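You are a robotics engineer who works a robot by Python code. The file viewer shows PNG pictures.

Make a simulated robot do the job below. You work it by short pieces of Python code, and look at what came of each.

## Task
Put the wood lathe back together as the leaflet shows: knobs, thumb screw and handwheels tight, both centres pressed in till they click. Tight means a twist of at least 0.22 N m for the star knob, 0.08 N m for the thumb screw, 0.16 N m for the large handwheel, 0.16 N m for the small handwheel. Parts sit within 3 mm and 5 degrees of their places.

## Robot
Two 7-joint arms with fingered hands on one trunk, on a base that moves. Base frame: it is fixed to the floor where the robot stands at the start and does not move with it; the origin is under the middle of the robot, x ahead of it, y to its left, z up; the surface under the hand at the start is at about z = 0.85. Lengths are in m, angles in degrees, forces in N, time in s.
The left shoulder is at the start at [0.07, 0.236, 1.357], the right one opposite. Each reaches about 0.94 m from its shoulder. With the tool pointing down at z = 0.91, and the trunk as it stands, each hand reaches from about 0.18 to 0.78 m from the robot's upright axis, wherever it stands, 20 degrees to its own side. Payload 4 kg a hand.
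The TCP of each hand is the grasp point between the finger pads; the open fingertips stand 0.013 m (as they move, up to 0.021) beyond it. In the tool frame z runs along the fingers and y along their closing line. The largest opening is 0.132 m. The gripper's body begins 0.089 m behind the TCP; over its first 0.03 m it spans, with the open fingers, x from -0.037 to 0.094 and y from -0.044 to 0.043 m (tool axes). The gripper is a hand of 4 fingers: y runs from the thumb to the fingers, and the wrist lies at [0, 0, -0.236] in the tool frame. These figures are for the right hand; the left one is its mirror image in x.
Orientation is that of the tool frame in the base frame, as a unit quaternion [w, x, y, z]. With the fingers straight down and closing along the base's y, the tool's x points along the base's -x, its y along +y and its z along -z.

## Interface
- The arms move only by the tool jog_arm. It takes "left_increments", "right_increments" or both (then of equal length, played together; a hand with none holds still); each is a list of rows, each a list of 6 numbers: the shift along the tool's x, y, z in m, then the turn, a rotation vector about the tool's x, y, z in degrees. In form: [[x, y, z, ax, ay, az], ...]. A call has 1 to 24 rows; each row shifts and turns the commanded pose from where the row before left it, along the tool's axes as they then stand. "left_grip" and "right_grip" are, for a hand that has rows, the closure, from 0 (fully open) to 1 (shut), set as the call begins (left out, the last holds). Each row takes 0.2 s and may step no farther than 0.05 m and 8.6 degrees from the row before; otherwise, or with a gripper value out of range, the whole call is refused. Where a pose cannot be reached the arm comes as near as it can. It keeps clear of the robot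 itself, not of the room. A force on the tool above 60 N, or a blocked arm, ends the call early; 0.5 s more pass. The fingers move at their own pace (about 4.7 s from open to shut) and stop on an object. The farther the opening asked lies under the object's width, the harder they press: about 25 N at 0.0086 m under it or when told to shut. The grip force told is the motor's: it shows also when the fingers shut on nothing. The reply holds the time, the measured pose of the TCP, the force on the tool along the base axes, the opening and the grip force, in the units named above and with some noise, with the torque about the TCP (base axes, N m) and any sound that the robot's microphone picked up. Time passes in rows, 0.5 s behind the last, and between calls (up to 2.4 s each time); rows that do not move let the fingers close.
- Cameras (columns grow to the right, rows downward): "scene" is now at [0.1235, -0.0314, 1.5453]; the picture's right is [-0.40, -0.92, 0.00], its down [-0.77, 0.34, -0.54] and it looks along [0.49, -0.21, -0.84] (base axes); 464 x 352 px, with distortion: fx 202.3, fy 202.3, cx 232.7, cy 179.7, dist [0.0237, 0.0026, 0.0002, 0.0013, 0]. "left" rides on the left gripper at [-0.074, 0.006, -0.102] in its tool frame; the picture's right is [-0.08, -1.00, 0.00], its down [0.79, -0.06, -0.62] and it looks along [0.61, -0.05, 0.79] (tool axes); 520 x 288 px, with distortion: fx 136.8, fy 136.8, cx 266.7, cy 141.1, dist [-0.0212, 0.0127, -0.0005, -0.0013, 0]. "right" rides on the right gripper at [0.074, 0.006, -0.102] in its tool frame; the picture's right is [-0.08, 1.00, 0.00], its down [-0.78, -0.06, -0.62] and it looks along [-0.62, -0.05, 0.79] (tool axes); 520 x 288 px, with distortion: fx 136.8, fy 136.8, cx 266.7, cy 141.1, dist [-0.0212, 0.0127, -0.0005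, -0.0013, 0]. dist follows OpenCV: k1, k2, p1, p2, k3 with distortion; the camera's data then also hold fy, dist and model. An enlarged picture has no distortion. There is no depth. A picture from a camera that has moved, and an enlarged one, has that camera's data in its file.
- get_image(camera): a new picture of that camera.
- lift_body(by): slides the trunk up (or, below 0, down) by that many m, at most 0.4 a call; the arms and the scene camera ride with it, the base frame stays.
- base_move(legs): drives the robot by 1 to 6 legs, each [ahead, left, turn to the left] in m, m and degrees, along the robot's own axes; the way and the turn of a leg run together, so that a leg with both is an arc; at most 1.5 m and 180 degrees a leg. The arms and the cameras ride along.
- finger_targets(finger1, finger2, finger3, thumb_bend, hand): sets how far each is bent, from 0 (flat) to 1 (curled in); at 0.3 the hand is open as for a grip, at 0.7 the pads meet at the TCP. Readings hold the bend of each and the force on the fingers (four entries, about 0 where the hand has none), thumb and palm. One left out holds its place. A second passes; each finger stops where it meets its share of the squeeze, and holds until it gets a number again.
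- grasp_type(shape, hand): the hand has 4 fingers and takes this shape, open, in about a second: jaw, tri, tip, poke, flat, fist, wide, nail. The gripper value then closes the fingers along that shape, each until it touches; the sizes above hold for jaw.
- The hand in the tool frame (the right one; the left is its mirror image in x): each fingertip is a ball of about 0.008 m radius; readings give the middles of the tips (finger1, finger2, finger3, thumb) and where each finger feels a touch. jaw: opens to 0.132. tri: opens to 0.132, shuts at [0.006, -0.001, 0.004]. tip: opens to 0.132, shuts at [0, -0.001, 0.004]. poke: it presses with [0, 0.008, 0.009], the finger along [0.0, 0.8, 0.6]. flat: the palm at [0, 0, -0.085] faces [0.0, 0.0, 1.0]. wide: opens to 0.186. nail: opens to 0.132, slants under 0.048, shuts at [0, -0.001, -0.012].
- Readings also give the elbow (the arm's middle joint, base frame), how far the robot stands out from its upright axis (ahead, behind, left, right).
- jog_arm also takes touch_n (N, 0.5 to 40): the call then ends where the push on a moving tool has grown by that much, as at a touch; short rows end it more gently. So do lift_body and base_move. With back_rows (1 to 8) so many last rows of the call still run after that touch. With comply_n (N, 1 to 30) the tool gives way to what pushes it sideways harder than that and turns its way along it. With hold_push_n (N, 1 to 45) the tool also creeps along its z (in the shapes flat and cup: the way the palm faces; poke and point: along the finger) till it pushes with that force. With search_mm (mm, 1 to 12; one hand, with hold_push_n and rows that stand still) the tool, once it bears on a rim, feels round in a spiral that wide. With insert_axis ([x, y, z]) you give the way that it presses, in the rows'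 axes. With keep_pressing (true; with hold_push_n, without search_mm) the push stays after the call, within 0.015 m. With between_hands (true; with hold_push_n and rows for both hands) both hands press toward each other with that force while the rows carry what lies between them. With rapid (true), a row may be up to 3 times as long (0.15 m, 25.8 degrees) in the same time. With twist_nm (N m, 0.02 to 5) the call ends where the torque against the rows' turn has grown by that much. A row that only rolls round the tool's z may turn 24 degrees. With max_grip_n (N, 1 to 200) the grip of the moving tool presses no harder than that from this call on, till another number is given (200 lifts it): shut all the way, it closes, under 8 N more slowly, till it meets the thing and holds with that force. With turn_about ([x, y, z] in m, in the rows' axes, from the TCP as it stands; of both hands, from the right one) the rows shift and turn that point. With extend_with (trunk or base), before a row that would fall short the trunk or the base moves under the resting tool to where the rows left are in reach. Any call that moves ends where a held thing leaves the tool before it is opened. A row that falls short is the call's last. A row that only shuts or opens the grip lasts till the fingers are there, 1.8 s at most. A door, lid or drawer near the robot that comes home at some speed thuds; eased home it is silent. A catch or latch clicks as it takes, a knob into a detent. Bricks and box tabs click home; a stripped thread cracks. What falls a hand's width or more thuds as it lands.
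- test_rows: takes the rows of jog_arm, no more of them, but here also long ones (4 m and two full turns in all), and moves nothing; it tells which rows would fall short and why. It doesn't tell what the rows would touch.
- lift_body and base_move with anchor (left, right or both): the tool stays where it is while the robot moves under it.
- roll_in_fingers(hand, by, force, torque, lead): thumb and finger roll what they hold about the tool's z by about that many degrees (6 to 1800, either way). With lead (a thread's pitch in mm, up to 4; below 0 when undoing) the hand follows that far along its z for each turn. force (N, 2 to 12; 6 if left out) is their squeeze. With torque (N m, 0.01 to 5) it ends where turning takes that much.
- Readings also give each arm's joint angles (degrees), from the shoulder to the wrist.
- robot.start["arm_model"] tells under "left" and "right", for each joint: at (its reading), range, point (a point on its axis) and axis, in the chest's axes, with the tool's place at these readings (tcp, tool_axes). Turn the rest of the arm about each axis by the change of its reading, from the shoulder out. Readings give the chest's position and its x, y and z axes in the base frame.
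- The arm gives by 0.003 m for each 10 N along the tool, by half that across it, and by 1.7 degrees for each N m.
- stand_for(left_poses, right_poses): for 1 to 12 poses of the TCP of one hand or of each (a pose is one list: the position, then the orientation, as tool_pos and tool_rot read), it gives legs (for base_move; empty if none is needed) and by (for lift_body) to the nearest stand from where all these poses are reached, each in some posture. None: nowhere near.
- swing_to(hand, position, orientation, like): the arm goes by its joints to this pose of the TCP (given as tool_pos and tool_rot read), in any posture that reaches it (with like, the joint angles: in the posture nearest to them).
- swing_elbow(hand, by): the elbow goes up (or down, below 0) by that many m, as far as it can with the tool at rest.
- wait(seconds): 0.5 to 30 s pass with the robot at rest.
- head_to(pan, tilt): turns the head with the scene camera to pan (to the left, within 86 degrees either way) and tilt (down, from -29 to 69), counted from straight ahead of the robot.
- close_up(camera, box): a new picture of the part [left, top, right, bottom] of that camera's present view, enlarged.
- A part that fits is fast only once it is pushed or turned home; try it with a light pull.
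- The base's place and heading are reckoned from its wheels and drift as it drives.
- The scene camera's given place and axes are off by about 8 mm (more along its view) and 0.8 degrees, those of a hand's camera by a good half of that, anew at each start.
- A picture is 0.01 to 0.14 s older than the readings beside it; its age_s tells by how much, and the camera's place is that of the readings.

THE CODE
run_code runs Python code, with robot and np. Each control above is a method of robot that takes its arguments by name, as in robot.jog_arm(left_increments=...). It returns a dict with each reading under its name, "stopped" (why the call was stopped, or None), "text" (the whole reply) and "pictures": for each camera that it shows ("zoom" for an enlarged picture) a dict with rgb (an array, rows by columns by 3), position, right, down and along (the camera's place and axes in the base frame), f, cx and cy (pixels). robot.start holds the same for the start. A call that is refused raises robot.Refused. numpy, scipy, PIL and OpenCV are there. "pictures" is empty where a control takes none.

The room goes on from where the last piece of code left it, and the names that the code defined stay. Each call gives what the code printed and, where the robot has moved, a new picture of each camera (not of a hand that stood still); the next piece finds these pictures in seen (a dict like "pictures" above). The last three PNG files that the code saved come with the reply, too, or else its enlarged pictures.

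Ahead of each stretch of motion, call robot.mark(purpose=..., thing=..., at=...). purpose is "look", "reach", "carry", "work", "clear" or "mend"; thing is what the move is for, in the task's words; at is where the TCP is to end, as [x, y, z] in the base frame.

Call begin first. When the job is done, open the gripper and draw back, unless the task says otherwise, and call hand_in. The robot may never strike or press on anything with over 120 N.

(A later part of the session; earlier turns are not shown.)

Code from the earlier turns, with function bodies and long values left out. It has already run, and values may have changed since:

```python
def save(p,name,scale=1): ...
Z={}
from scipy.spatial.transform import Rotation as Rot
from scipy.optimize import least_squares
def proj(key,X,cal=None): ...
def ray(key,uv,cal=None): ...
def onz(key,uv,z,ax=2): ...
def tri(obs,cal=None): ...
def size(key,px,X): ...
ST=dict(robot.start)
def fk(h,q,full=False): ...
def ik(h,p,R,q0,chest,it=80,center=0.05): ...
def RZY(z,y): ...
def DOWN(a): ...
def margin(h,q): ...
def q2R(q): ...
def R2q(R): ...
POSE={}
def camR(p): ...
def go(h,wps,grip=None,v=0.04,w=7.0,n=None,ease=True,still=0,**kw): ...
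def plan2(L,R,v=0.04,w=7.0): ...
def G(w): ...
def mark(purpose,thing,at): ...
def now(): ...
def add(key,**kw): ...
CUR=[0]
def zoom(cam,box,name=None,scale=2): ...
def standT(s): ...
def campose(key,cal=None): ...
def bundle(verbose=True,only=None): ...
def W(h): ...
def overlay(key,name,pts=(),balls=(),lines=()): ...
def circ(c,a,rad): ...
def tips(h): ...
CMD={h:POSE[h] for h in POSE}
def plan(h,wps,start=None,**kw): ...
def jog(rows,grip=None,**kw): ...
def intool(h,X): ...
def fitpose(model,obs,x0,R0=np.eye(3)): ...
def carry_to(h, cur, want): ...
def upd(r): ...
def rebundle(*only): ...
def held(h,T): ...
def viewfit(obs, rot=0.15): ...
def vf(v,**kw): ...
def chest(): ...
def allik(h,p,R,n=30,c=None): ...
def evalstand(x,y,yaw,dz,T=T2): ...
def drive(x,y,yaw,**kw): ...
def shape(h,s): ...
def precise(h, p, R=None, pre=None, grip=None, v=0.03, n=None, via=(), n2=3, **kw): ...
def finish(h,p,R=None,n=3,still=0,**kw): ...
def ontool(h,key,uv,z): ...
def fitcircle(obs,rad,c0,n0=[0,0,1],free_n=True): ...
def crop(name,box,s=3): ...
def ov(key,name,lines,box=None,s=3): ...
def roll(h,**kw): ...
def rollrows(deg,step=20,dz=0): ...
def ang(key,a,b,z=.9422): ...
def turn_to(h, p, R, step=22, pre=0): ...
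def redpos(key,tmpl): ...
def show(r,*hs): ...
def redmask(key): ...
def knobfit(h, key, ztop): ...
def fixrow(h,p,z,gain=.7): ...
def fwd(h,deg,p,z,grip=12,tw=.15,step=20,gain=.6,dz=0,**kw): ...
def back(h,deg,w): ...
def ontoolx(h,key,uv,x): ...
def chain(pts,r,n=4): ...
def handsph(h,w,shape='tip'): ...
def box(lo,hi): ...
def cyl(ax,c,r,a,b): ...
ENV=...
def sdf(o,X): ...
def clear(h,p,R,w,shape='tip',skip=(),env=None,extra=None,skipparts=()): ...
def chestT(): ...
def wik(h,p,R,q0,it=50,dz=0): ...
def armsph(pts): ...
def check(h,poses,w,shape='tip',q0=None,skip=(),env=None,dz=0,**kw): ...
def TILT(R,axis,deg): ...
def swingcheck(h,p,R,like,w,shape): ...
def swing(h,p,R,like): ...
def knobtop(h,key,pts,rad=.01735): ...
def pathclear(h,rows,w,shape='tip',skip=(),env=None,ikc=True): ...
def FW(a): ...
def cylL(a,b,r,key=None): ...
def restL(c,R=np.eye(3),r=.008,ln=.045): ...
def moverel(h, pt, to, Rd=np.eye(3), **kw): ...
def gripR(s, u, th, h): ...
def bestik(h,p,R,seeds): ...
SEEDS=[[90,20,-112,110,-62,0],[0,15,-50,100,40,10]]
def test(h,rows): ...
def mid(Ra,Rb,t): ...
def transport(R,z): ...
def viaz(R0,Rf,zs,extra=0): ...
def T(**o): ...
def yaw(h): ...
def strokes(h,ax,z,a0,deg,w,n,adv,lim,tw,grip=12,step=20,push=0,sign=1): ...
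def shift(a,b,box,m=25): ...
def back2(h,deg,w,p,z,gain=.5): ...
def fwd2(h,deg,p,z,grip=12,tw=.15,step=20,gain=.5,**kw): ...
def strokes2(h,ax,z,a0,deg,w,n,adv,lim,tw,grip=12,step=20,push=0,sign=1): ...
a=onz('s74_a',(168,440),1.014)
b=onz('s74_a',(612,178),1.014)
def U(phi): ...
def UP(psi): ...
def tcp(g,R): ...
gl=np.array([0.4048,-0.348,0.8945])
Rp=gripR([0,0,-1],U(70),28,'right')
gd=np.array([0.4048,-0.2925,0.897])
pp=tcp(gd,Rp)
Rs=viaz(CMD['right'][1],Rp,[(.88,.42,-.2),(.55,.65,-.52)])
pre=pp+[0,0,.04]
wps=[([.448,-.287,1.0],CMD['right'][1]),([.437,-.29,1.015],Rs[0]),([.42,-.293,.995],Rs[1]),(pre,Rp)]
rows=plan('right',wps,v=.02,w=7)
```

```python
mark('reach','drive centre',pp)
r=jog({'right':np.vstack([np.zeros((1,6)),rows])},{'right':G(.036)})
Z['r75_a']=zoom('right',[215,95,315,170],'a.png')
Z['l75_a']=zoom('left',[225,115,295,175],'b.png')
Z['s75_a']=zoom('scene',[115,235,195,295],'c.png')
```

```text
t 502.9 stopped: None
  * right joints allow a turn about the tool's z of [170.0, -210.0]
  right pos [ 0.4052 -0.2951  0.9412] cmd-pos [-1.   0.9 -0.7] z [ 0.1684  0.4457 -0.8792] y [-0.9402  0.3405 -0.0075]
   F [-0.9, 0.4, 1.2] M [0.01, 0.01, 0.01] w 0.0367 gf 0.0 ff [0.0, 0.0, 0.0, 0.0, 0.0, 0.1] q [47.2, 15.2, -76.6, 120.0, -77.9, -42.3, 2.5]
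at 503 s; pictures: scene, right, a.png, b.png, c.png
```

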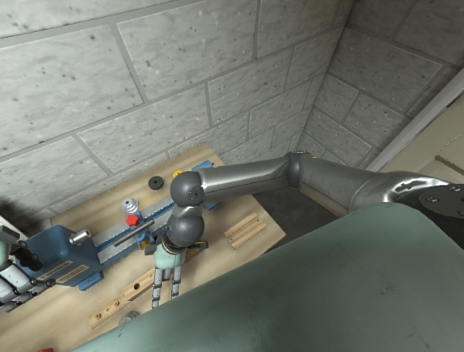

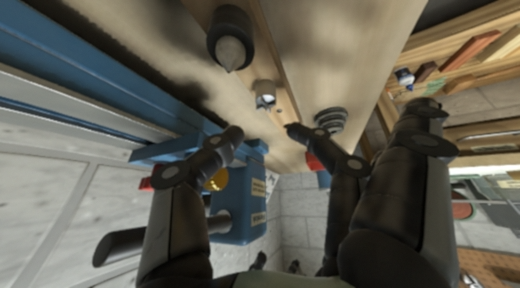

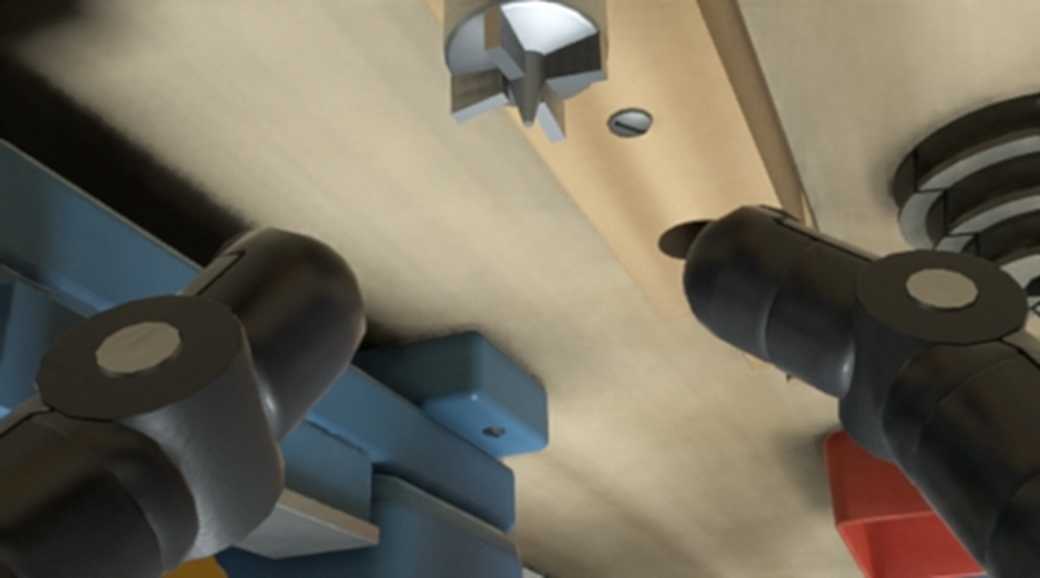

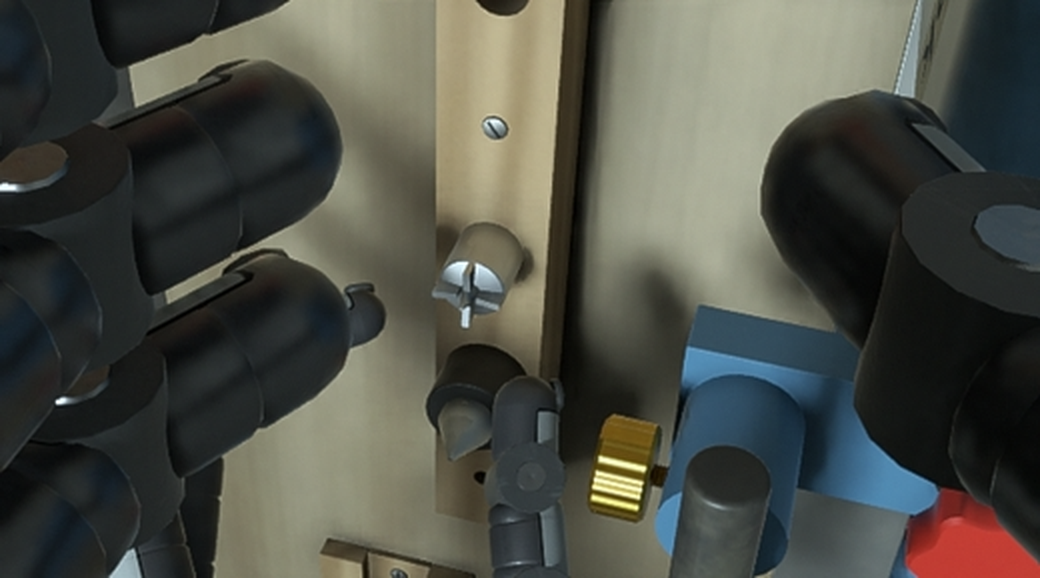

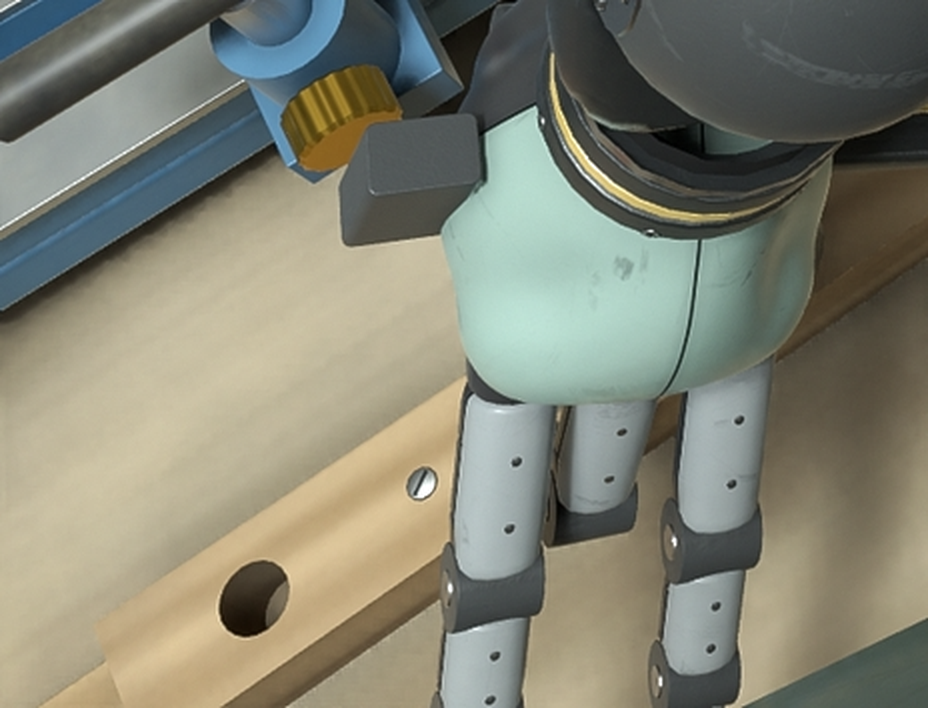

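```python
Z['r75_b']=zoom('right',[230,70,300,118],'a.png')
Z['l75_b']=zoom('left',[240,133,275,155],'b.png')
c=np.array([0.4048,-0.2925,0])
L=[circ(c+[0,0,.9045],[0,0,1],.0105),circ(c+[0,0,.8825],[0,0,1],.0105),[c+[0,0,.9045],c+[0,0,.918]]]
ov('r75_b','a.png',L,s=1); ov('l75_b','b.png',L,s=1)
```

```text
at 503 s; pictures: a.png, b.png
```

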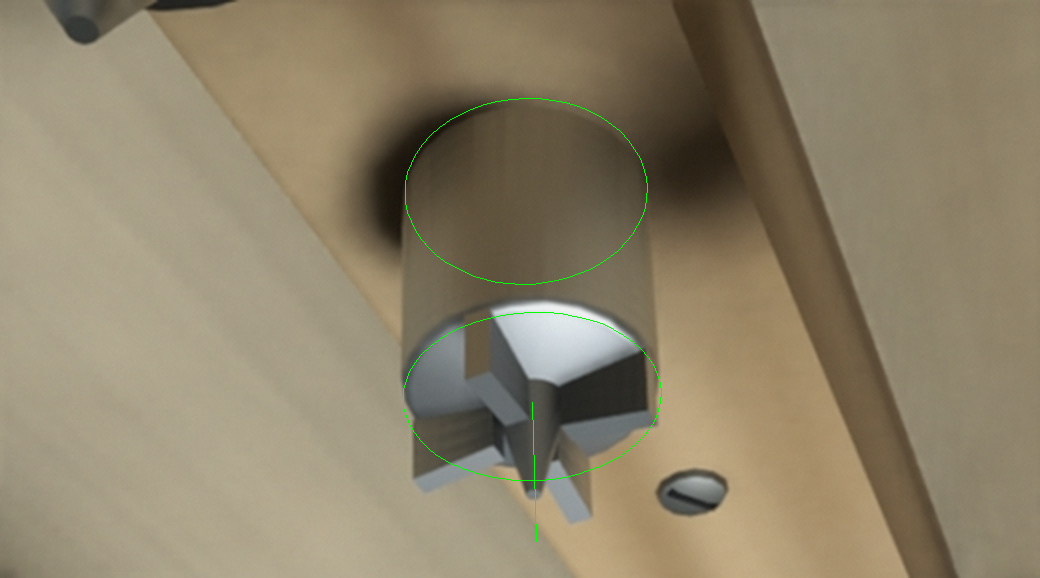

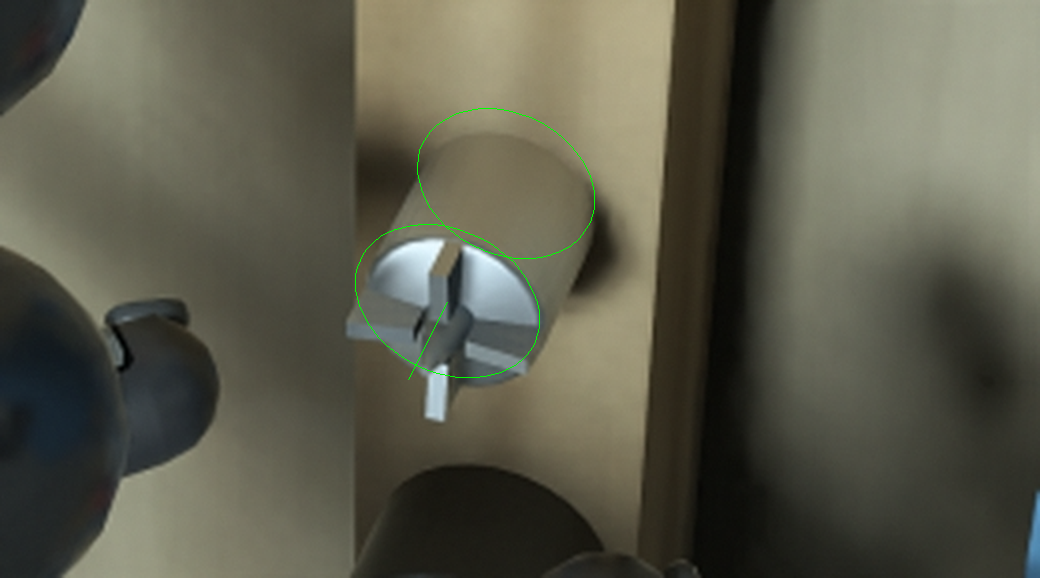

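```python
T(r75_b=(534,494),l75_b=(428,362))
T(r75_a=(630,122),l75_a=(494,127))
c1,_=fitcircle({'r75_b':[(403,378),(440,327),(492,305),(540,300),(600,313),(641,343),(625,440),(480,462)]},.0105,[.4048,-.2925,.903],free_n=False)
c2,_=fitcircle({'l75_b':[(372,275),(395,248),(430,237),(480,245),(520,278),(539,320),(500,383),(470,386)]},.0105,[.4048,-.2925,.903],free_n=False)
c3,_=fitcircle({'r75_b':[(403,378),(440,327),(492,305),(540,300),(600,313),(641,343),(625,440),(480,462)],'l75_b':[(372,275),(395,248),(430,237),(480,245),(520,278),(539,320),(500,383),(470,386)]},.0105,[.4048,-.2925,.903],free_n=False)
print(ST['right_fingertips'])
```

```text
[ 0.4052 -0.2931  0.9138] [array([-5.9,  0.5]), array([-3.8, -2.1])]
[ 0.4049 -0.2489  0.8846] [array([-2.1,  0.1]), array([-1.1, -0.5])]
circle [ 0.4053 -0.2916  0.9025] [ 0.0001 -0.0001  1.    ] res [ 0.03 -0.03  0.    0.06  0.   -0.11  0.09 -0.07]
circle [ 0.4023 -0.3035  0.8933] [-0.0002  0.0006  1.    ] res [-0.28 -0.11  0.17  0.45 -0.15 -0.42  0.14  0.15]
circle [ 0.405  -0.2939  0.9044] [0.0006 0.0006 1.    ] res [-0.73 -0.52 -0.24  0.03  0.19  0.22  0.23 -0.63 -1.22 -0.82 -0.27  0.34  0.01 -0.15 -0.   -0.22]
[[0.023, 0.1021, -0.0119], [-0.0001, 0.0258, 0.0046], [-0.0231, 0.103, -0.0119], [-0.0004, -0.0279, 0.0034]]
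at 503 s; pictures: none, as the robot has not moved
```

```python
gd=np.array([0.4052,-0.2921,0.8968]); pp=tcp(gd,Rp)
r=finish('right',pp,n=5,still=1)
Z['r76_a']=zoom('right',[225,100,305,160],'a.png')
Z['l76_b']=zoom('left',[235,128,280,158],'b.png')
c=np.array([0.4052,-0.2921,0])
L=[circ(c+[0,0,.903],[0,0,1],.0105),circ(c+[0,0,.883],[0,0,1],.0105),[c+[0,0,.903],c+[0,0,.9138]]]
ov('r76_a','a.png',L,s=1)
```

```text
t 504.2 stopped: None
  * right joints allow a turn about the tool's z of [190.0, -200.0]
  right pos [ 0.4046 -0.2925  0.8994] cmd-pos [-1.1 -0.5  0.3] z [ 0.1667  0.444  -0.8804] y [-0.9398  0.3417 -0.0056]
   F [-0.4, 0.2, 0.8] M [0.0, -0.03, 0.0] w 0.0367 gf 0.2 ff [0.0, 0.0, 0.0, 0.0, 0.0, 0.1] q [45.9, 17.6, -82.3, 115.9, -66.1, -43.5, -7.5]
at 504 s; pictures: scene, right, b.png, a.png
```

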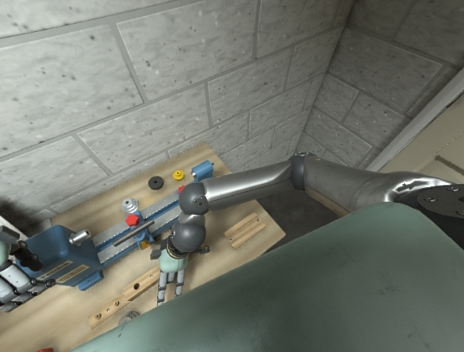

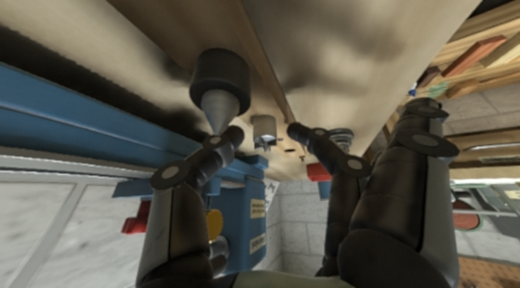

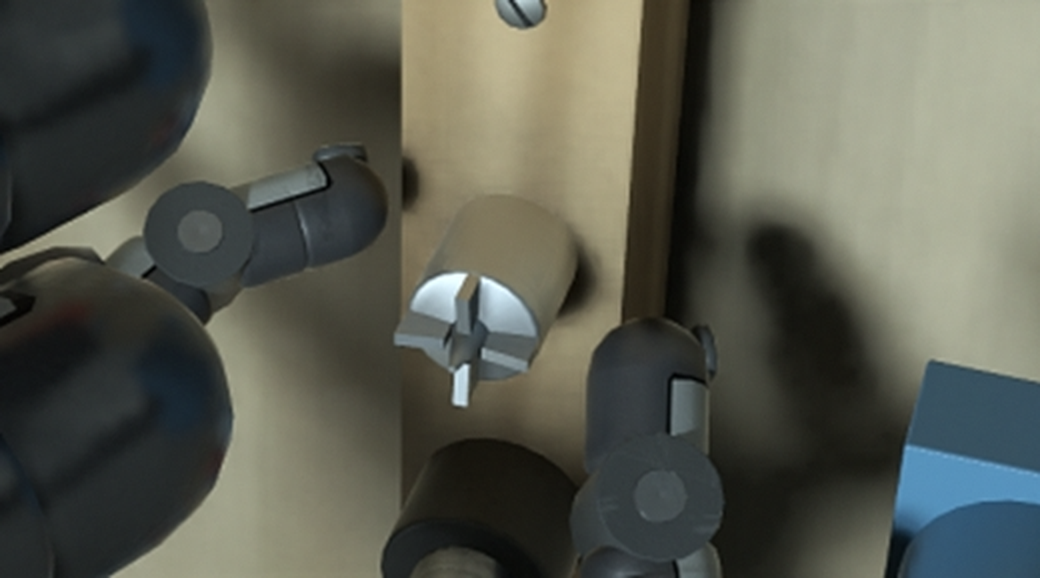

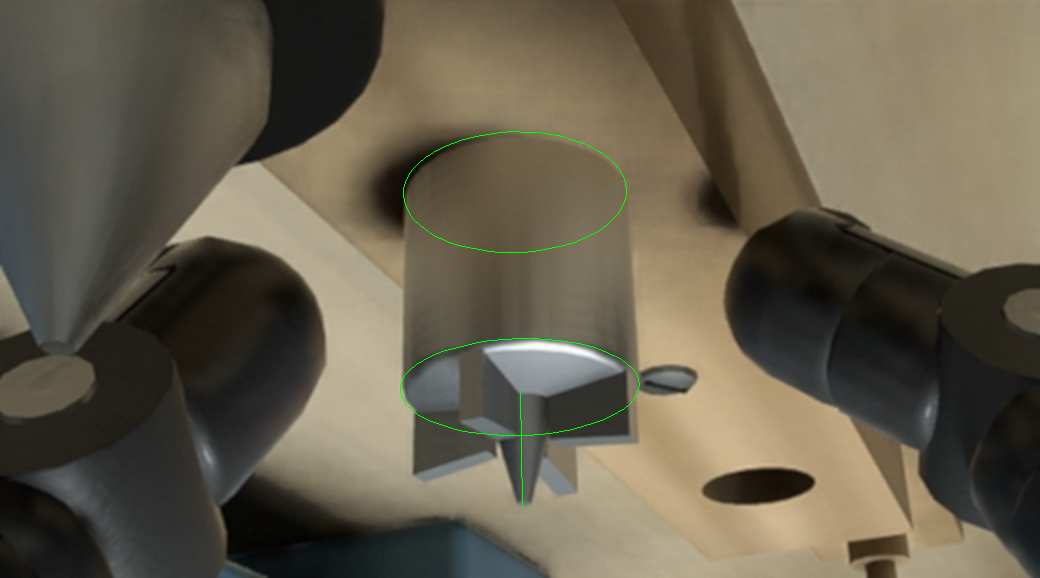

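```python
r=jog({'right':np.zeros((2,6))},{'right':1.0},max_grip_n=25)
print(r['right_fingertips'])
Z['r77_a']=zoom('right',[225,100,305,160],'a.png')
Z['l77_b']=zoom('left',[235,128,280,158],'b.png')
ov('r77_a','a.png',L,s=1)
```

```text
t 506.1 stopped: None
  * right_mean force [0.11, 0.38, -0.07]
  * right_touch [None, [0.0016, 0.009, 0.0042], None, [0.001, -0.0115, 0.0029]]
  * right joints allow a turn about the tool's z of [190.0, -200.0]
  right pos [ 0.4045 -0.2923  0.8993] cmd-pos [-1.  -0.7  0.4] z [ 0.1668  0.4446 -0.88  ] y [-0.9397  0.3419 -0.0053]
   F [-0.3, 0.3, 0.2] M [-0.01, 0.0, 0.01] w 0.017 gf 25.0 ff [0.1, 22.4, 0.0, 0.0, 22.3, 0.0] q [45.9, 17.6, -82.3, 115.9, -66.0, -43.5, -7.6]
[[0.0232, 0.0889, -0.0023], [-0.0002, 0.0146, 0.0049], [-0.0231, 0.0901, -0.0022], [-0.0002, -0.0184, 0.0029]]
at 506 s; pictures: scene, right, b.png, a.png
```

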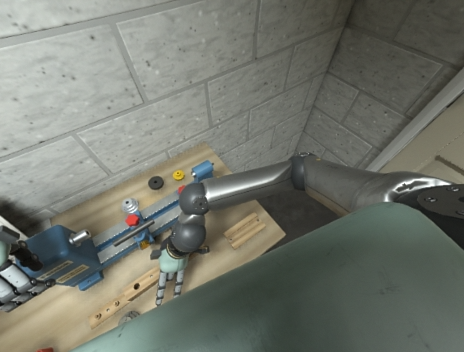

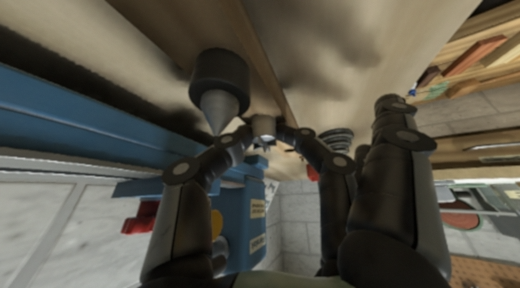

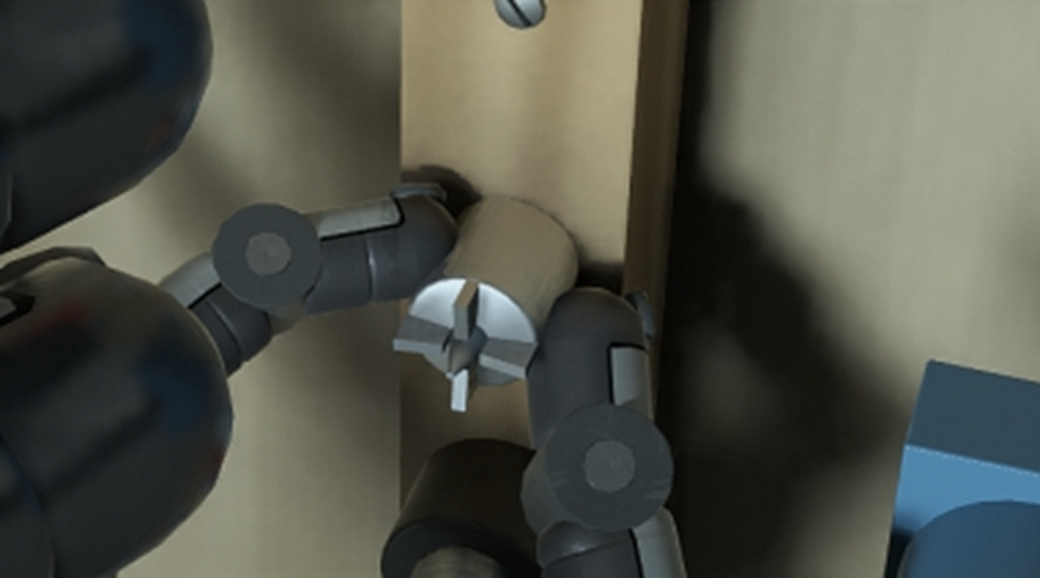

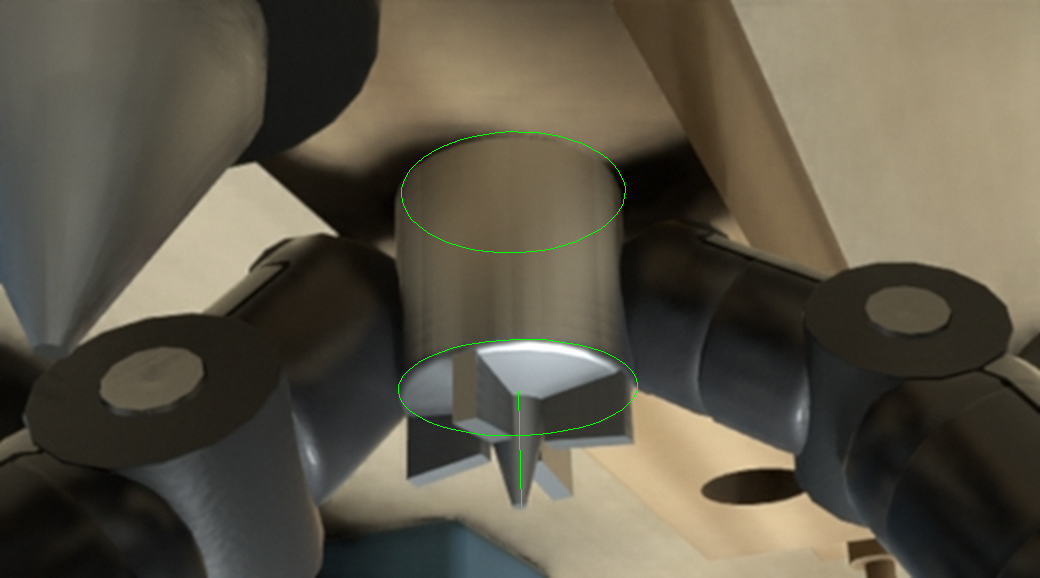

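```python
d=POSE['right'][1].T@(-.0026*U(70)+[0,0,.0003])
r=jog({'right':np.array([np.zeros(6),np.r_[d,0,0,0]])},{'right':G(.026)})
r=jog({'right':np.zeros((2,6))},{'right':1.0},max_grip_n=25)
print(r['right_fingertips'])
Z['r78_a']=zoom('right',[225,100,305,160],'a.png')
Z['l78_b']=zoom('left',[235,128,280,158],'b.png')
ov('r78_a','a.png',L,s=1)
```

```text
t 507.8 stopped: None
  * right joints allow a turn about the tool's z of [190.0, -200.0]
  right pos [ 0.4022 -0.2959  0.9004] cmd-pos [ 0.5  0.4 -0.4] z [ 0.1657  0.4454 -0.8799] y [-0.9405  0.3397 -0.0051]
   F [0.3, -0.5, 0.5] M [0.0, -0.04, 0.02] w 0.0254 gf 0.0 ff [0.1, 0.0, 0.0, 0.0, 0.0, 0.1] q [45.9, 18.0, -82.3, 116.3, -66.1, -43.5, -7.5]
t 509.3 stopped: None
  * right_mean force [0.18, 0.24, 0.04]
  * right_touch [None, [0.0002, 0.0107, 0.0038], None, [-0.0002, -0.0098, 0.0028]]
  * right joints allow a turn about the tool's z of [190.0, -200.0]
  right pos [ 0.4024 -0.2956  0.9   ] cmd-pos [0.3 0.2 0. ] z [ 0.1659  0.4451 -0.88  ] y [-0.9405  0.3398 -0.0054]
   F [0.1, 0.3, 0.5] M [-0.03, -0.02, -0.04] w 0.0181 gf 24.9 ff [0.0, 21.9, 0.1, 0.0, 22.5, 0.1] q [45.9, 18.0, -82.3, 116.2, -66.0, -43.5, -7.6]
[[0.0227, 0.0893, -0.0015], [0.0001, 0.015, 0.0042], [-0.0229, 0.0884, -0.0009], [0.0002, -0.0159, 0.0034]]
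at 509 s; pictures: scene, b.png, a.png
```

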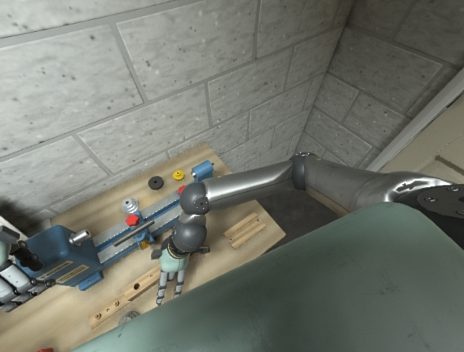

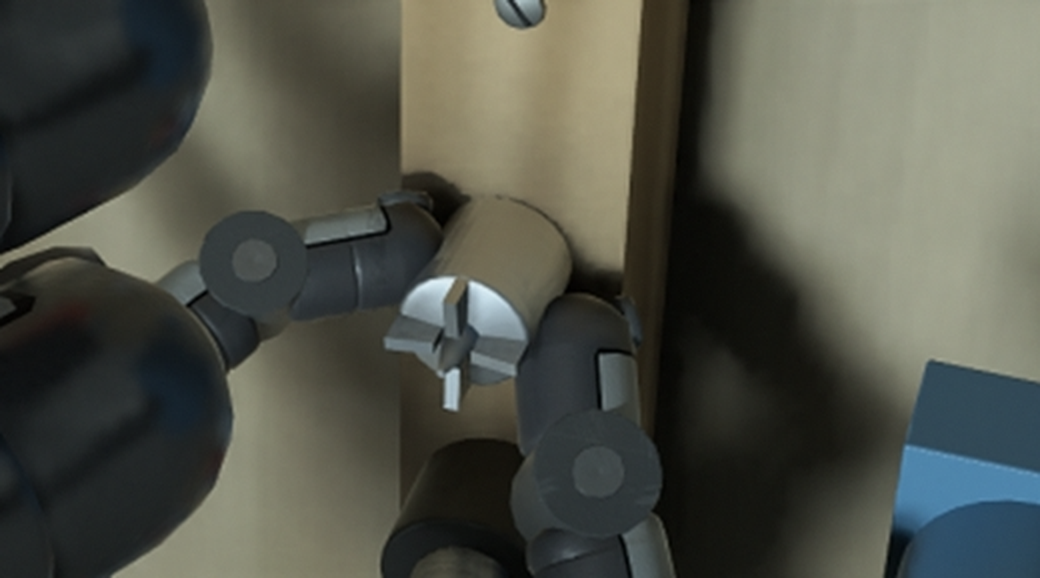

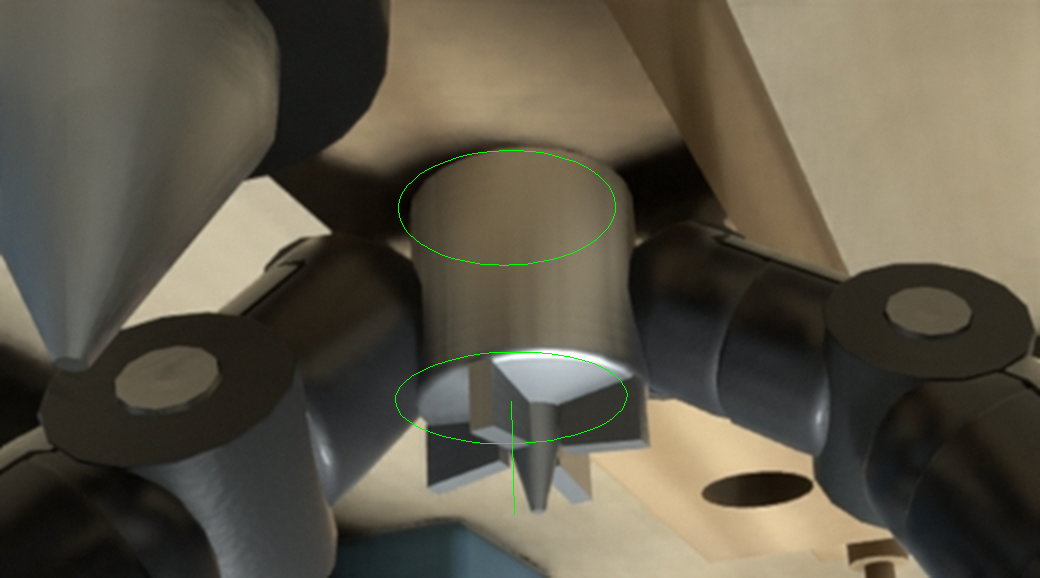

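```python
ENV.pop('drive',None)
Ri=gripR([0,1,0],UP(-3),28,'right')
mark('carry','drive centre',tcp([.5547,-.2005,1.0249],Ri))
c,Rc=CMD['right']
r=go('right',[(c+[0,0,.05],None)],n=7,touch_n=8)
Z['r79_a']=zoom('right',[225,90,305,155],'a.png')
Z['l79_b']=zoom('left',[225,135,280,175],'b.png')
```

```text
t 511.9 stopped: None
  * right_touch [None, [0.0001, 0.0105, 0.0044], None, [-0.0002, -0.0103, 0.0037]]
  * right joints allow a turn about the tool's z of [160.0, -210.0]
  right pos [ 0.4027 -0.2959  0.9492] cmd-pos [-0.   0.4  0.8] z [ 0.1665  0.4439 -0.8805] y [-0.9403  0.3403 -0.0062]
   F [0.7, -0.5, -0.3] M [0.01, 0.02, 0.01] w 0.0181 gf 25.3 ff [0.0, 22.4, 0.1, 0.0, 22.4, 0.1] q [57.8, 15.9, -86.1, 122.0, -70.6, -38.0, 8.1]
at 512 s; pictures: scene, right, a.png, b.png
```

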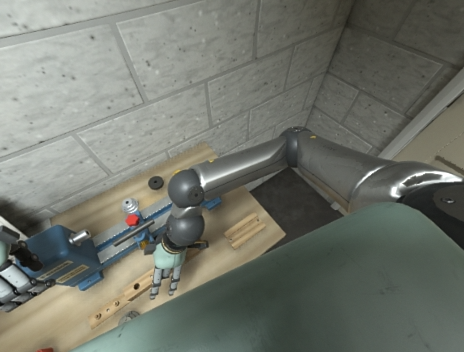

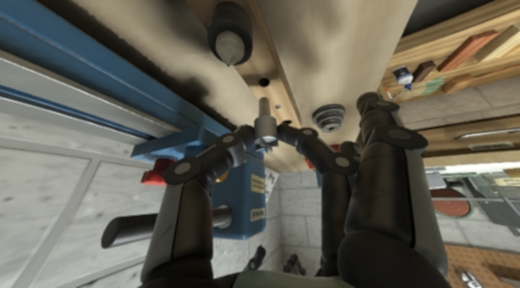

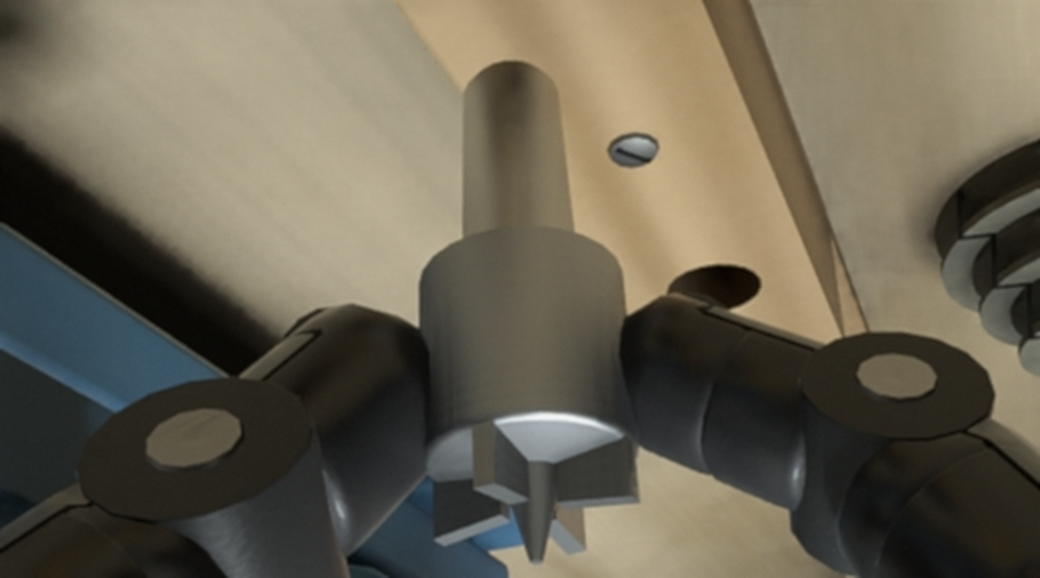

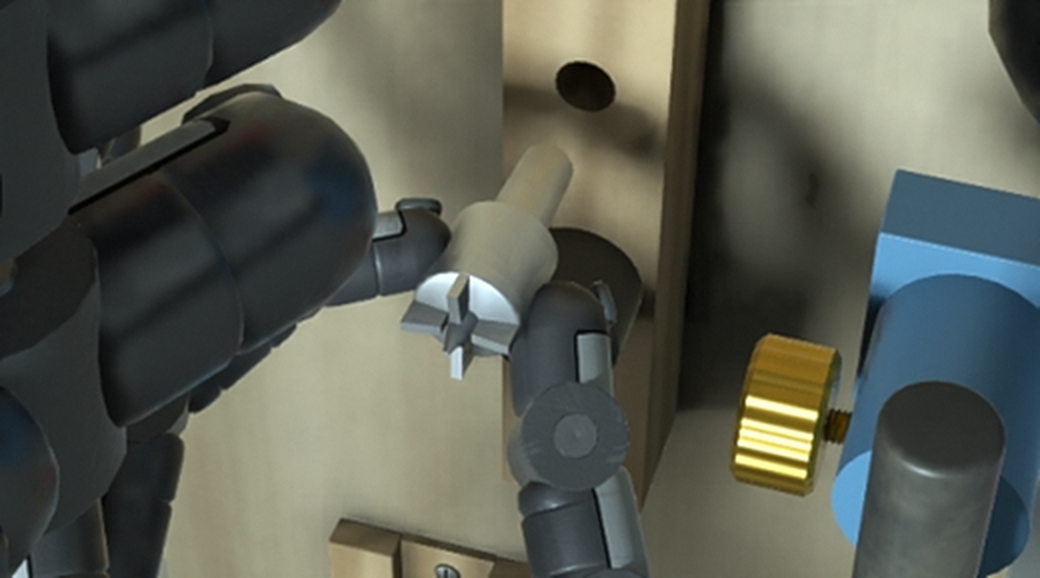

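```python
def fitrev(obs,c0,s0,par,free=(),off=(),prior=None):
    # obs: {key:[(kind,t,r,[uv..])]}; kind c: circle, s: silhouette, p: point on the axis; t, r numbers or names in par
    s0=np.array(s0,float); e1=np.cross(s0,[.3,.5,.81]);e1/=np.linalg.norm(e1);e2=np.cross(s0,e1)
    def unpack(x):
        s=s0+x[3]*e1+x[4]*e2; s/=np.linalg.norm(s); q=dict(par); q.update({k:x[5+i] for i,k in enumerate(free)})
        o={k:x[5+len(free)+3*i:8+len(free)+3*i] for i,k in enumerate(off)}; return x[:3],s,q,o
    def res(x):
        c,s,q,of=unpack(x); out=[]
        for k,l in obs.items():
            for kind,t,r,pts in l:
                t=q.get(t,t); r=q.get(r,r); cc=c+of.get(k,0)+s*t
                for uv in pts:
                    o,d=ray(k,uv)
                    if kind=='s': n=np.cross(d,s); out.append(abs((cc-o)@n)/np.linalg.norm(n)-r)
                    elif kind=='p': out.extend(np.cross(cc-o,d))
                    else:
                        a=np.linspace(0,2*np.pi,721)[:,None]; f1=np.cross(s,e2); f1/=np.linalg.norm(f1); X=cc+r*(np.cos(a)*f1+np.sin(a)*np.cross(s,f1))
                        D=np.linalg.norm(np.cross(X-o,d),axis=1); i=D.argmin(); tg=np.cross(s,X[i]-cc); n=np.cross(tg,d); out.append((X[i]-o)@n/np.linalg.norm(n))
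        out=[v*1e4 for v in out]
        for k in of: out.extend(of[k]*1e4/15)
        if prior: out.extend(prior(c,s))
        return out
    x0=np.r_[c0,0,0,[par[k] for k in free],np.zeros(3*len(off))]; xs=np.r_[[1e-3]*3,.03,.03,[1e-3]*(len(x0)-5)]
    S=least_squares(res,x0,x_scale=xs); c,s,q,of=unpack(S.x); sd=np.sqrt(np.diag(np.linalg.pinv(S.jac.T@S.jac)))
    print('c',c,'s',s,{k:round(q[k],4) for k in free},of,'rms mm',round(float(np.sqrt(np.mean(np.square(S.fun)))/10),3),'sd',(sd[:3]*1000).round(1),np.degrees(sd[3:5]).round(1)); return c,s,q
obs={'r79_a':[('c','Ls','rs',[(466,85),(485,68),(510,60),(535,65),(555,82)]),('c',0,'rb',[(422,273),(445,247),(480,232),(520,226),(570,232),(605,248),(620,268)]),('c','Lb','rb',[(430,449),(455,428),(500,415),(540,412),(590,419),(622,433)]),('s',0,'rb',[(421,310),(427,420),(624,300)]),('p','Lp',0,[(536,559)])],
     'l79_b':[('c','Ls','rs',[(527,151),(545,143),(565,151),(573,170)]),('c',0,'rb',[(458,219),(475,205),(497,201),(530,212),(552,236),(556,262)]),('c','Lb','rb',[(420,288),(440,274),(480,277),(508,297),(520,320),(490,355)]),('p','Lp',0,[(450,345)])]}
c,s,q=fitrev(obs,[.4035,-.294,.932],[0,0,-1],dict(Ls=.027,rs=.0055,rb=.0105,Lb=-.020,Lp=-.031),free=('Ls','rs','Lb','Lp'),off=('l79_b',))
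ct,st=intool('right',c),POSE['right'][1].T@s; print(ct,st,np.degrees(np.arctan2(st[0],st[2])))
print(intool('right',c-s*.0135))
```

```text
c [ 0.4035 -0.2934  0.9334] s [ 0.0284  0.0061 -0.9996] {'Ls': np.float64(0.0253), 'rs': np.float64(0.0051), 'Lb': np.float64(-0.0201), 'Lp': np.float64(-0.0295)} {'l79_b': array([-0.001 , -0.0087, -0.0068])} rms mm 0.218 sd [0.2 0.4 0.3] [0.1 0.2]
[0.0052 0.0001 0.0151] [ 0.4603 -0.0184  0.8876] 27.41317990483708
[-0.001   0.0004  0.0032]
at 512 s; pictures: none, as the robot has not moved
```

```python
def alignR(R,st,s):
    a=R@st; ax=np.cross(a,s); return Rot.from_rotvec(ax/np.linalg.norm(ax)*np.arctan2(np.linalg.norm(ax),a@np.asarray(s,float))).as_matrix()@R
def poses(h,rows):
    p,R=CMD[h]; out=[]
    for row in rows:
        p=p+R@row[:3]; R=R@Rot.from_rotvec(np.radians(row[3:])).as_matrix(); out.append((p,R))
    return out
def body(h,p,R,w,shape,q):
    S,N=handsph(h,w,shape); X=np.c_[np.asarray(p)+S[:,:3]@R.T,S[:,3]]; q,e,pts=wik(h,p,R,q,it=14)
    return np.vstack([X,armsph(pts)]),q
def handgap(PL,PR,wl,wr,sl,sr):
    n=max(len(PL),len(PR)); ql=np.array(ST['left_joint angles'],float); qr=np.array(ST['right_joint angles'],float); out=[]
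    for i in range(n):
        if i<len(PL): A,ql=body('left',*PL[i],wl,sl,ql)
        if i<len(PR): B,qr=body('right',*PR[i],wr,sr,qr)
        out.append(int(1000*(np.linalg.norm(A[:,None,:3]-B[None,:,:3],axis=2)-A[:,None,3]-B[None,:,3]).min()))
    print('hand gap',out); return min(out)
def partclear(P_,pts,rad,skip=()):
    out=[]
    for p,R in P_:
        X=p+np.array(pts)@R.T; out.append(min((float((sdf(o,X)-rad).min()),n) for n,o in ENV.items() if n not in skip))
    print('part',[int(1000*o[0]) for o in out],min(out))
DY=np.array([0,1.,0])
ct=ct+[.0007,0,0]; tt=ct+.0253*st
Ri=alignR(gripR(DY,UP(-5),28,'right'),st,DY); NOSE=np.array([.5547,-.1865,1.0249])
pre=NOSE-[0,.012,0]-Ri@tt
R0=CMD['right'][1]
Rs=viaz(R0,Ri,[(.25,.5,-.83),(.25,.62,-.74),(.1,.8,-.59)])
wps=[([.41,-.315,1.03],Rs[0]),([.455,-.335,1.085],Rs[1]),([.535,-.30,1.075],Rs[2]),(pre,Ri)]
rows=plan('right',wps,v=.03,w=8)
print(len(rows),pre); pathclear('right',rows,.02,'tip'); test('right',rows)
handgap([POSE['left']],poses('right',rows),.04,.02,'jaw','tip'); partclear(poses('right',rows),[ct,tt],.008)
```

```text
roll 173
26 [ 0.5544 -0.2399  1.0267]
clear [20, 23, 26, 31, 38, 46, 52, 53, 52, 53, 53, 52, 48, 42, 36, 33, 33, 35, 36, 36, 34, 31, 27, 23, 19, 18] (0.0184, 'thumb', 'bar2') 
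 margins [19, 19, 16, 14, 12, 11, 9, 8, 8, 8, 8, 9, 11, 14, 18, 23, 27, 31, 34, 34, 33, 32, 30, 29, 28, 27] [ 50.  15. -63.  88. -56.   6. 135.]
right every row is in reach
hand gap [168, 166, 153, 137, 121, 107, 96, 90, 90, 96, 102, 104, 108, 103, 96, 95, 100, 109, 118, 125, 134, 138, 133, 130, 124, 122]
part [21, 33, 41, 43, 44, 44, 44, 47, 50, 56, 53, 48, 43, 37, 32, 30, 33, 39, 44, 46, 47, 41, 28, 15, 7, 4] (0.004000000000000066, 'nose')
at 512 s; pictures: scene
```

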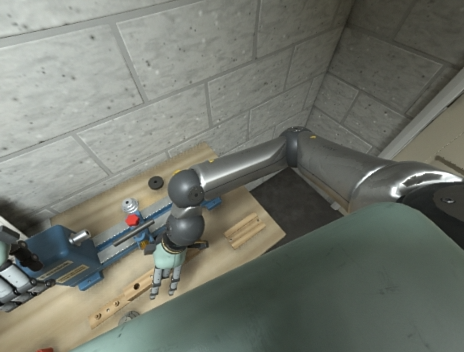

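```python
r=jog({'right':rows})
def bx(cam,X,hw,hh):
    Z['tmp']=robot.get_image(camera=cam)['pictures'][cam]; Z['tmp']['stand']=CUR[0]; Z[cam[0]+'_tmp']=Z.pop('tmp')
    u,v=(proj(cam[0]+'_tmp',np.array(X))+.5)/2; H,W=Z[cam[0]+'_tmp']['rgb'].shape[:2]
    return [max(0,u-hw),max(0,v-hh),min(W,u+hw),min(H,v+hh)]
X=NOSE-[0,.02,0]
print(bx('right',X,40,30),bx('left',X,40,30),bx('scene',X,30,23))
Z['r80_a']=zoom('right',bx('right',X-[0,.008,0],45,36),'a.png')
Z['l80_a']=zoom('left',bx('left',X,45,34),'b.png')
Z['s80_a']=zoom('scene',bx('scene',X,26,20),'c.png')
```

```text
t 518.0 stopped: None
  * right_touch [None, [0.0004, 0.011, 0.004], None, [-0.0001, -0.0103, 0.0038]]
  * right joints allow a turn about the tool's z of [50.0, -360.0]
  right pos [ 0.5541 -0.2405  1.027 ] cmd-pos [ 0.4  0.5 -0.4] z [-0.0232  0.8887 -0.4579] y [ 0.9962 -0.0178 -0.085 ]
   F [-0.1, 0.0, 0.5] M [0.01, 0.0, -0.02] w 0.0183 gf 25.3 ff [0.0, 22.6, 0.0, 0.0, 22.4, 0.0] q [49.7, 15.0, -63.0, 88.9, -55.9, 5.7, 135.8]
[np.float64(225.45821493683064), np.float64(76.15012816368915), np.float64(305.45821493683064), np.float64(136.15012816368915)] [np.float64(281.3423295635673), np.float64(137.30940829299826), np.float64(361.3423295635673), np.float64(197.30940829299826)] [np.float64(67.02618315158625), np.float64(205.78604527765708), np.float64(127.02618315158625), np.float64(251.78604527765708)]
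at 518 s; pictures: scene, right, a.png, b.png, c.png
```

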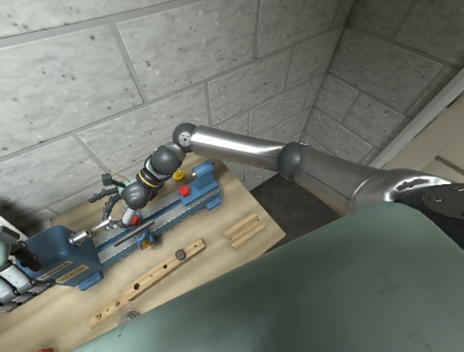

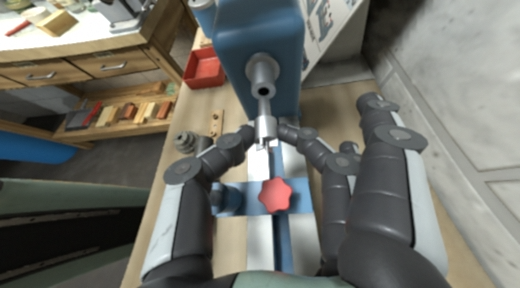

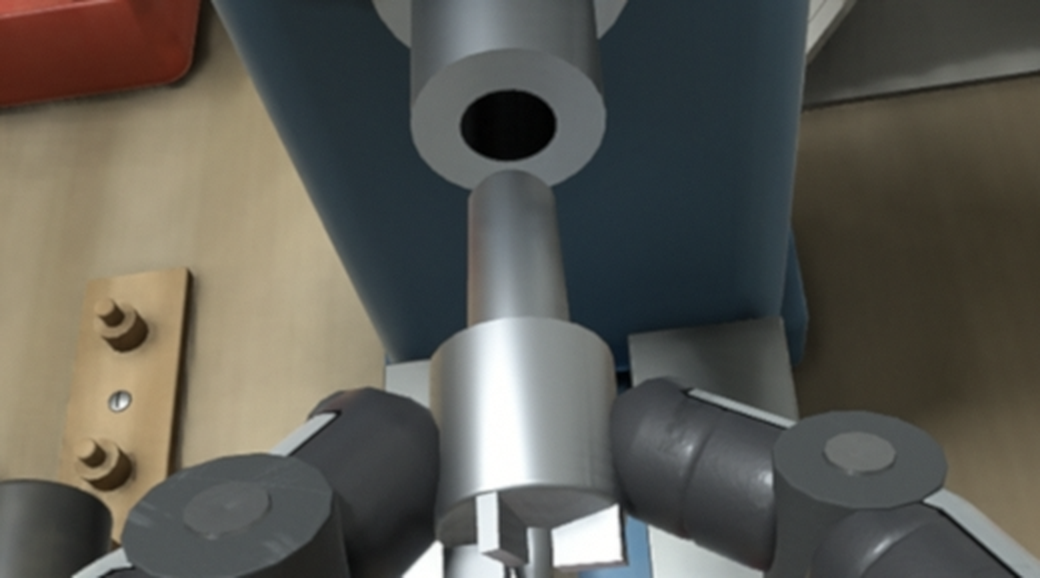

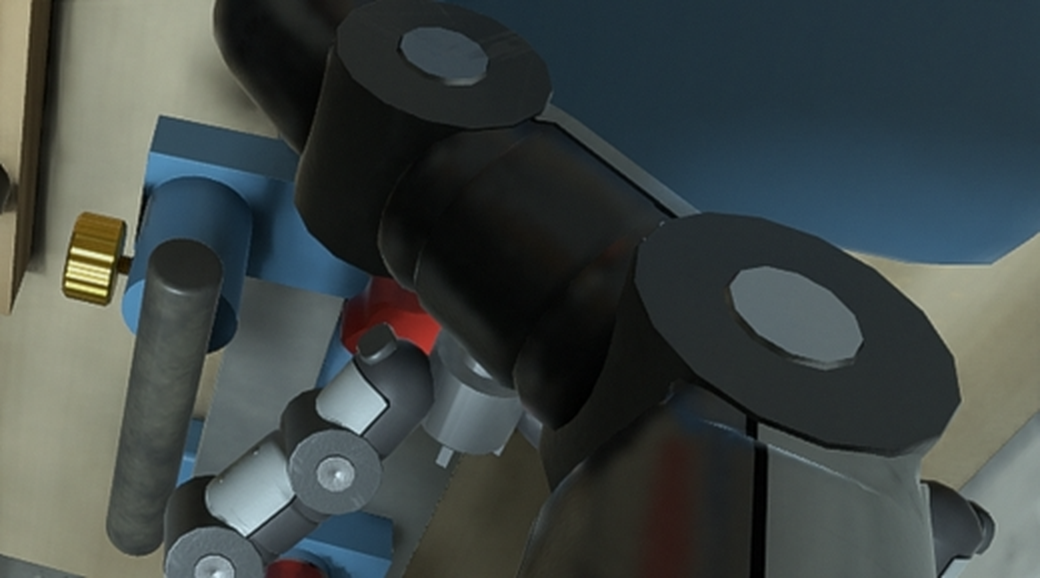

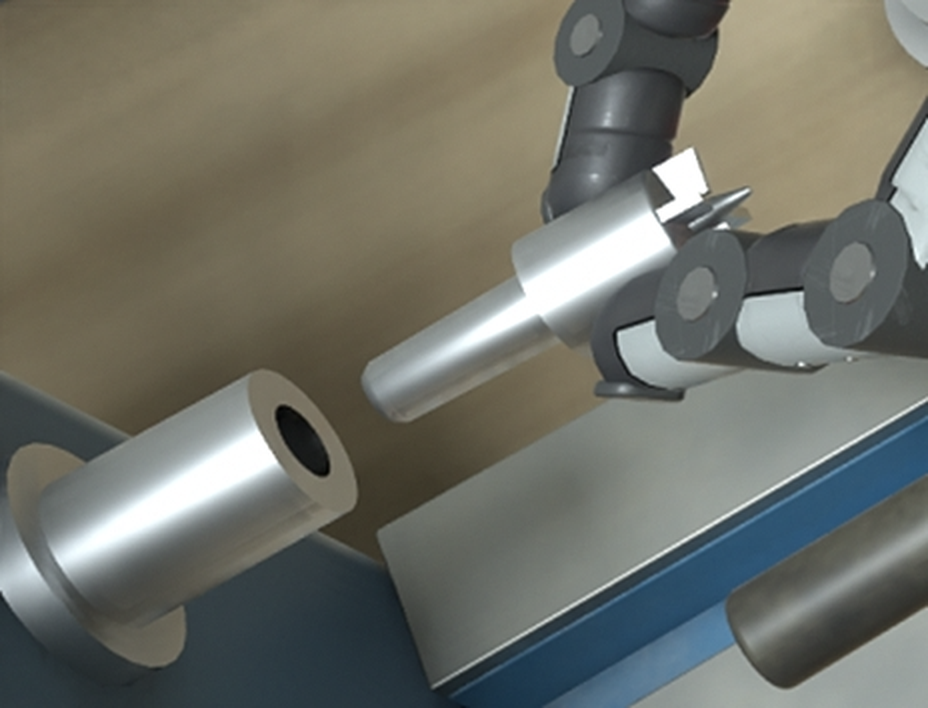

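```python
on={'r80_a':[('c',0,'ro',[(411,120),(430,77),(470,53),(508,48),(550,55),(588,80),(606,120),(590,160),(560,181),(450,180),(425,157)]),('c',0,'ri',[(460,126),(475,99),(508,89),(542,99),(557,125),(543,150),(508,161),(474,151)])],
    's80_a':[('c',0,'ro',[(248,390),(262,370),(300,389),(340,441),(358,490),(343,513),(300,488),(265,440)]),('c',0,'ri',[(276,415),(283,405),(303,415),(323,443),(330,465),(322,476),(302,465),(283,439)])]}
cn,sn,qn=fitrev(on,NOSE,DY,dict(ro=.0115,ri=.0057),free=('ro','ri'),prior=lambda c,s:[s[0]*1e3,s[2]*1e3])
op={'r80_a':[('c','Ls','rs',[(470,192),(487,176),(510,169),(535,174),(552,190)]),('s',0,'rs',[(468,210),(468,310),(555,215),(567,305)]),('c',0,'rb',[(432,358),(455,334),(490,320),(520,317),(560,320),(595,334),(612,352)]),('s',0,'rb',[(432,400),(437,505),(615,385),(620,490)])],
    's80_a':[('s',0,'rs',[(400,343),(500,286),(440,404),(540,348)]),('c',0,'rb',[(513,250),(518,275),(541,316),(570,345)]),('s',0,'rb',[(540,229),(630,177)]),('p','Lp',0,[(748,190)]),('c','Ls','rs',[(369,362),(407,421)])]}
cp,sp,qp=fitrev(op,POSE['right'][0]+POSE['right'][1]@ct,DY,dict(Ls=.0253,rs=.0052,rb=.0105,Lp=-.0295),free=('Ls','rs','rb','Lp'))
print('tip',cp+sp*qp['Ls'],'nose',cn,'expected c',POSE['right'][0]+POSE['right'][1]@ct,POSE['right'][1]@st)
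```

```text
c [ 0.5543 -0.1881  1.0251] s [ 0.0006  1.     -0.0001] {'ro': np.float64(0.0124), 'ri': np.float64(0.0062)} {} rms mm 0.086 sd [0.  0.  0.1] [0.1 0.1]
c [ 0.5544 -0.2253  1.0259] s [-0.0077  1.      0.0009] {'Ls': np.float64(0.0242), 'rs': np.float64(0.0055), 'rb': np.float64(0.0102), 'Lp': np.float64(-0.0297)} {} rms mm 0.176 sd [0.  0.1 0.1] [0.1 0.2]
tip [ 0.5542 -0.2011  1.0259] nose [ 0.5543 -0.1881  1.0251] expected c [ 0.5543 -0.2243  1.0253] [-0.0003  1.      0.0025]
at 518 s; pictures: none, as the robot has not moved
```

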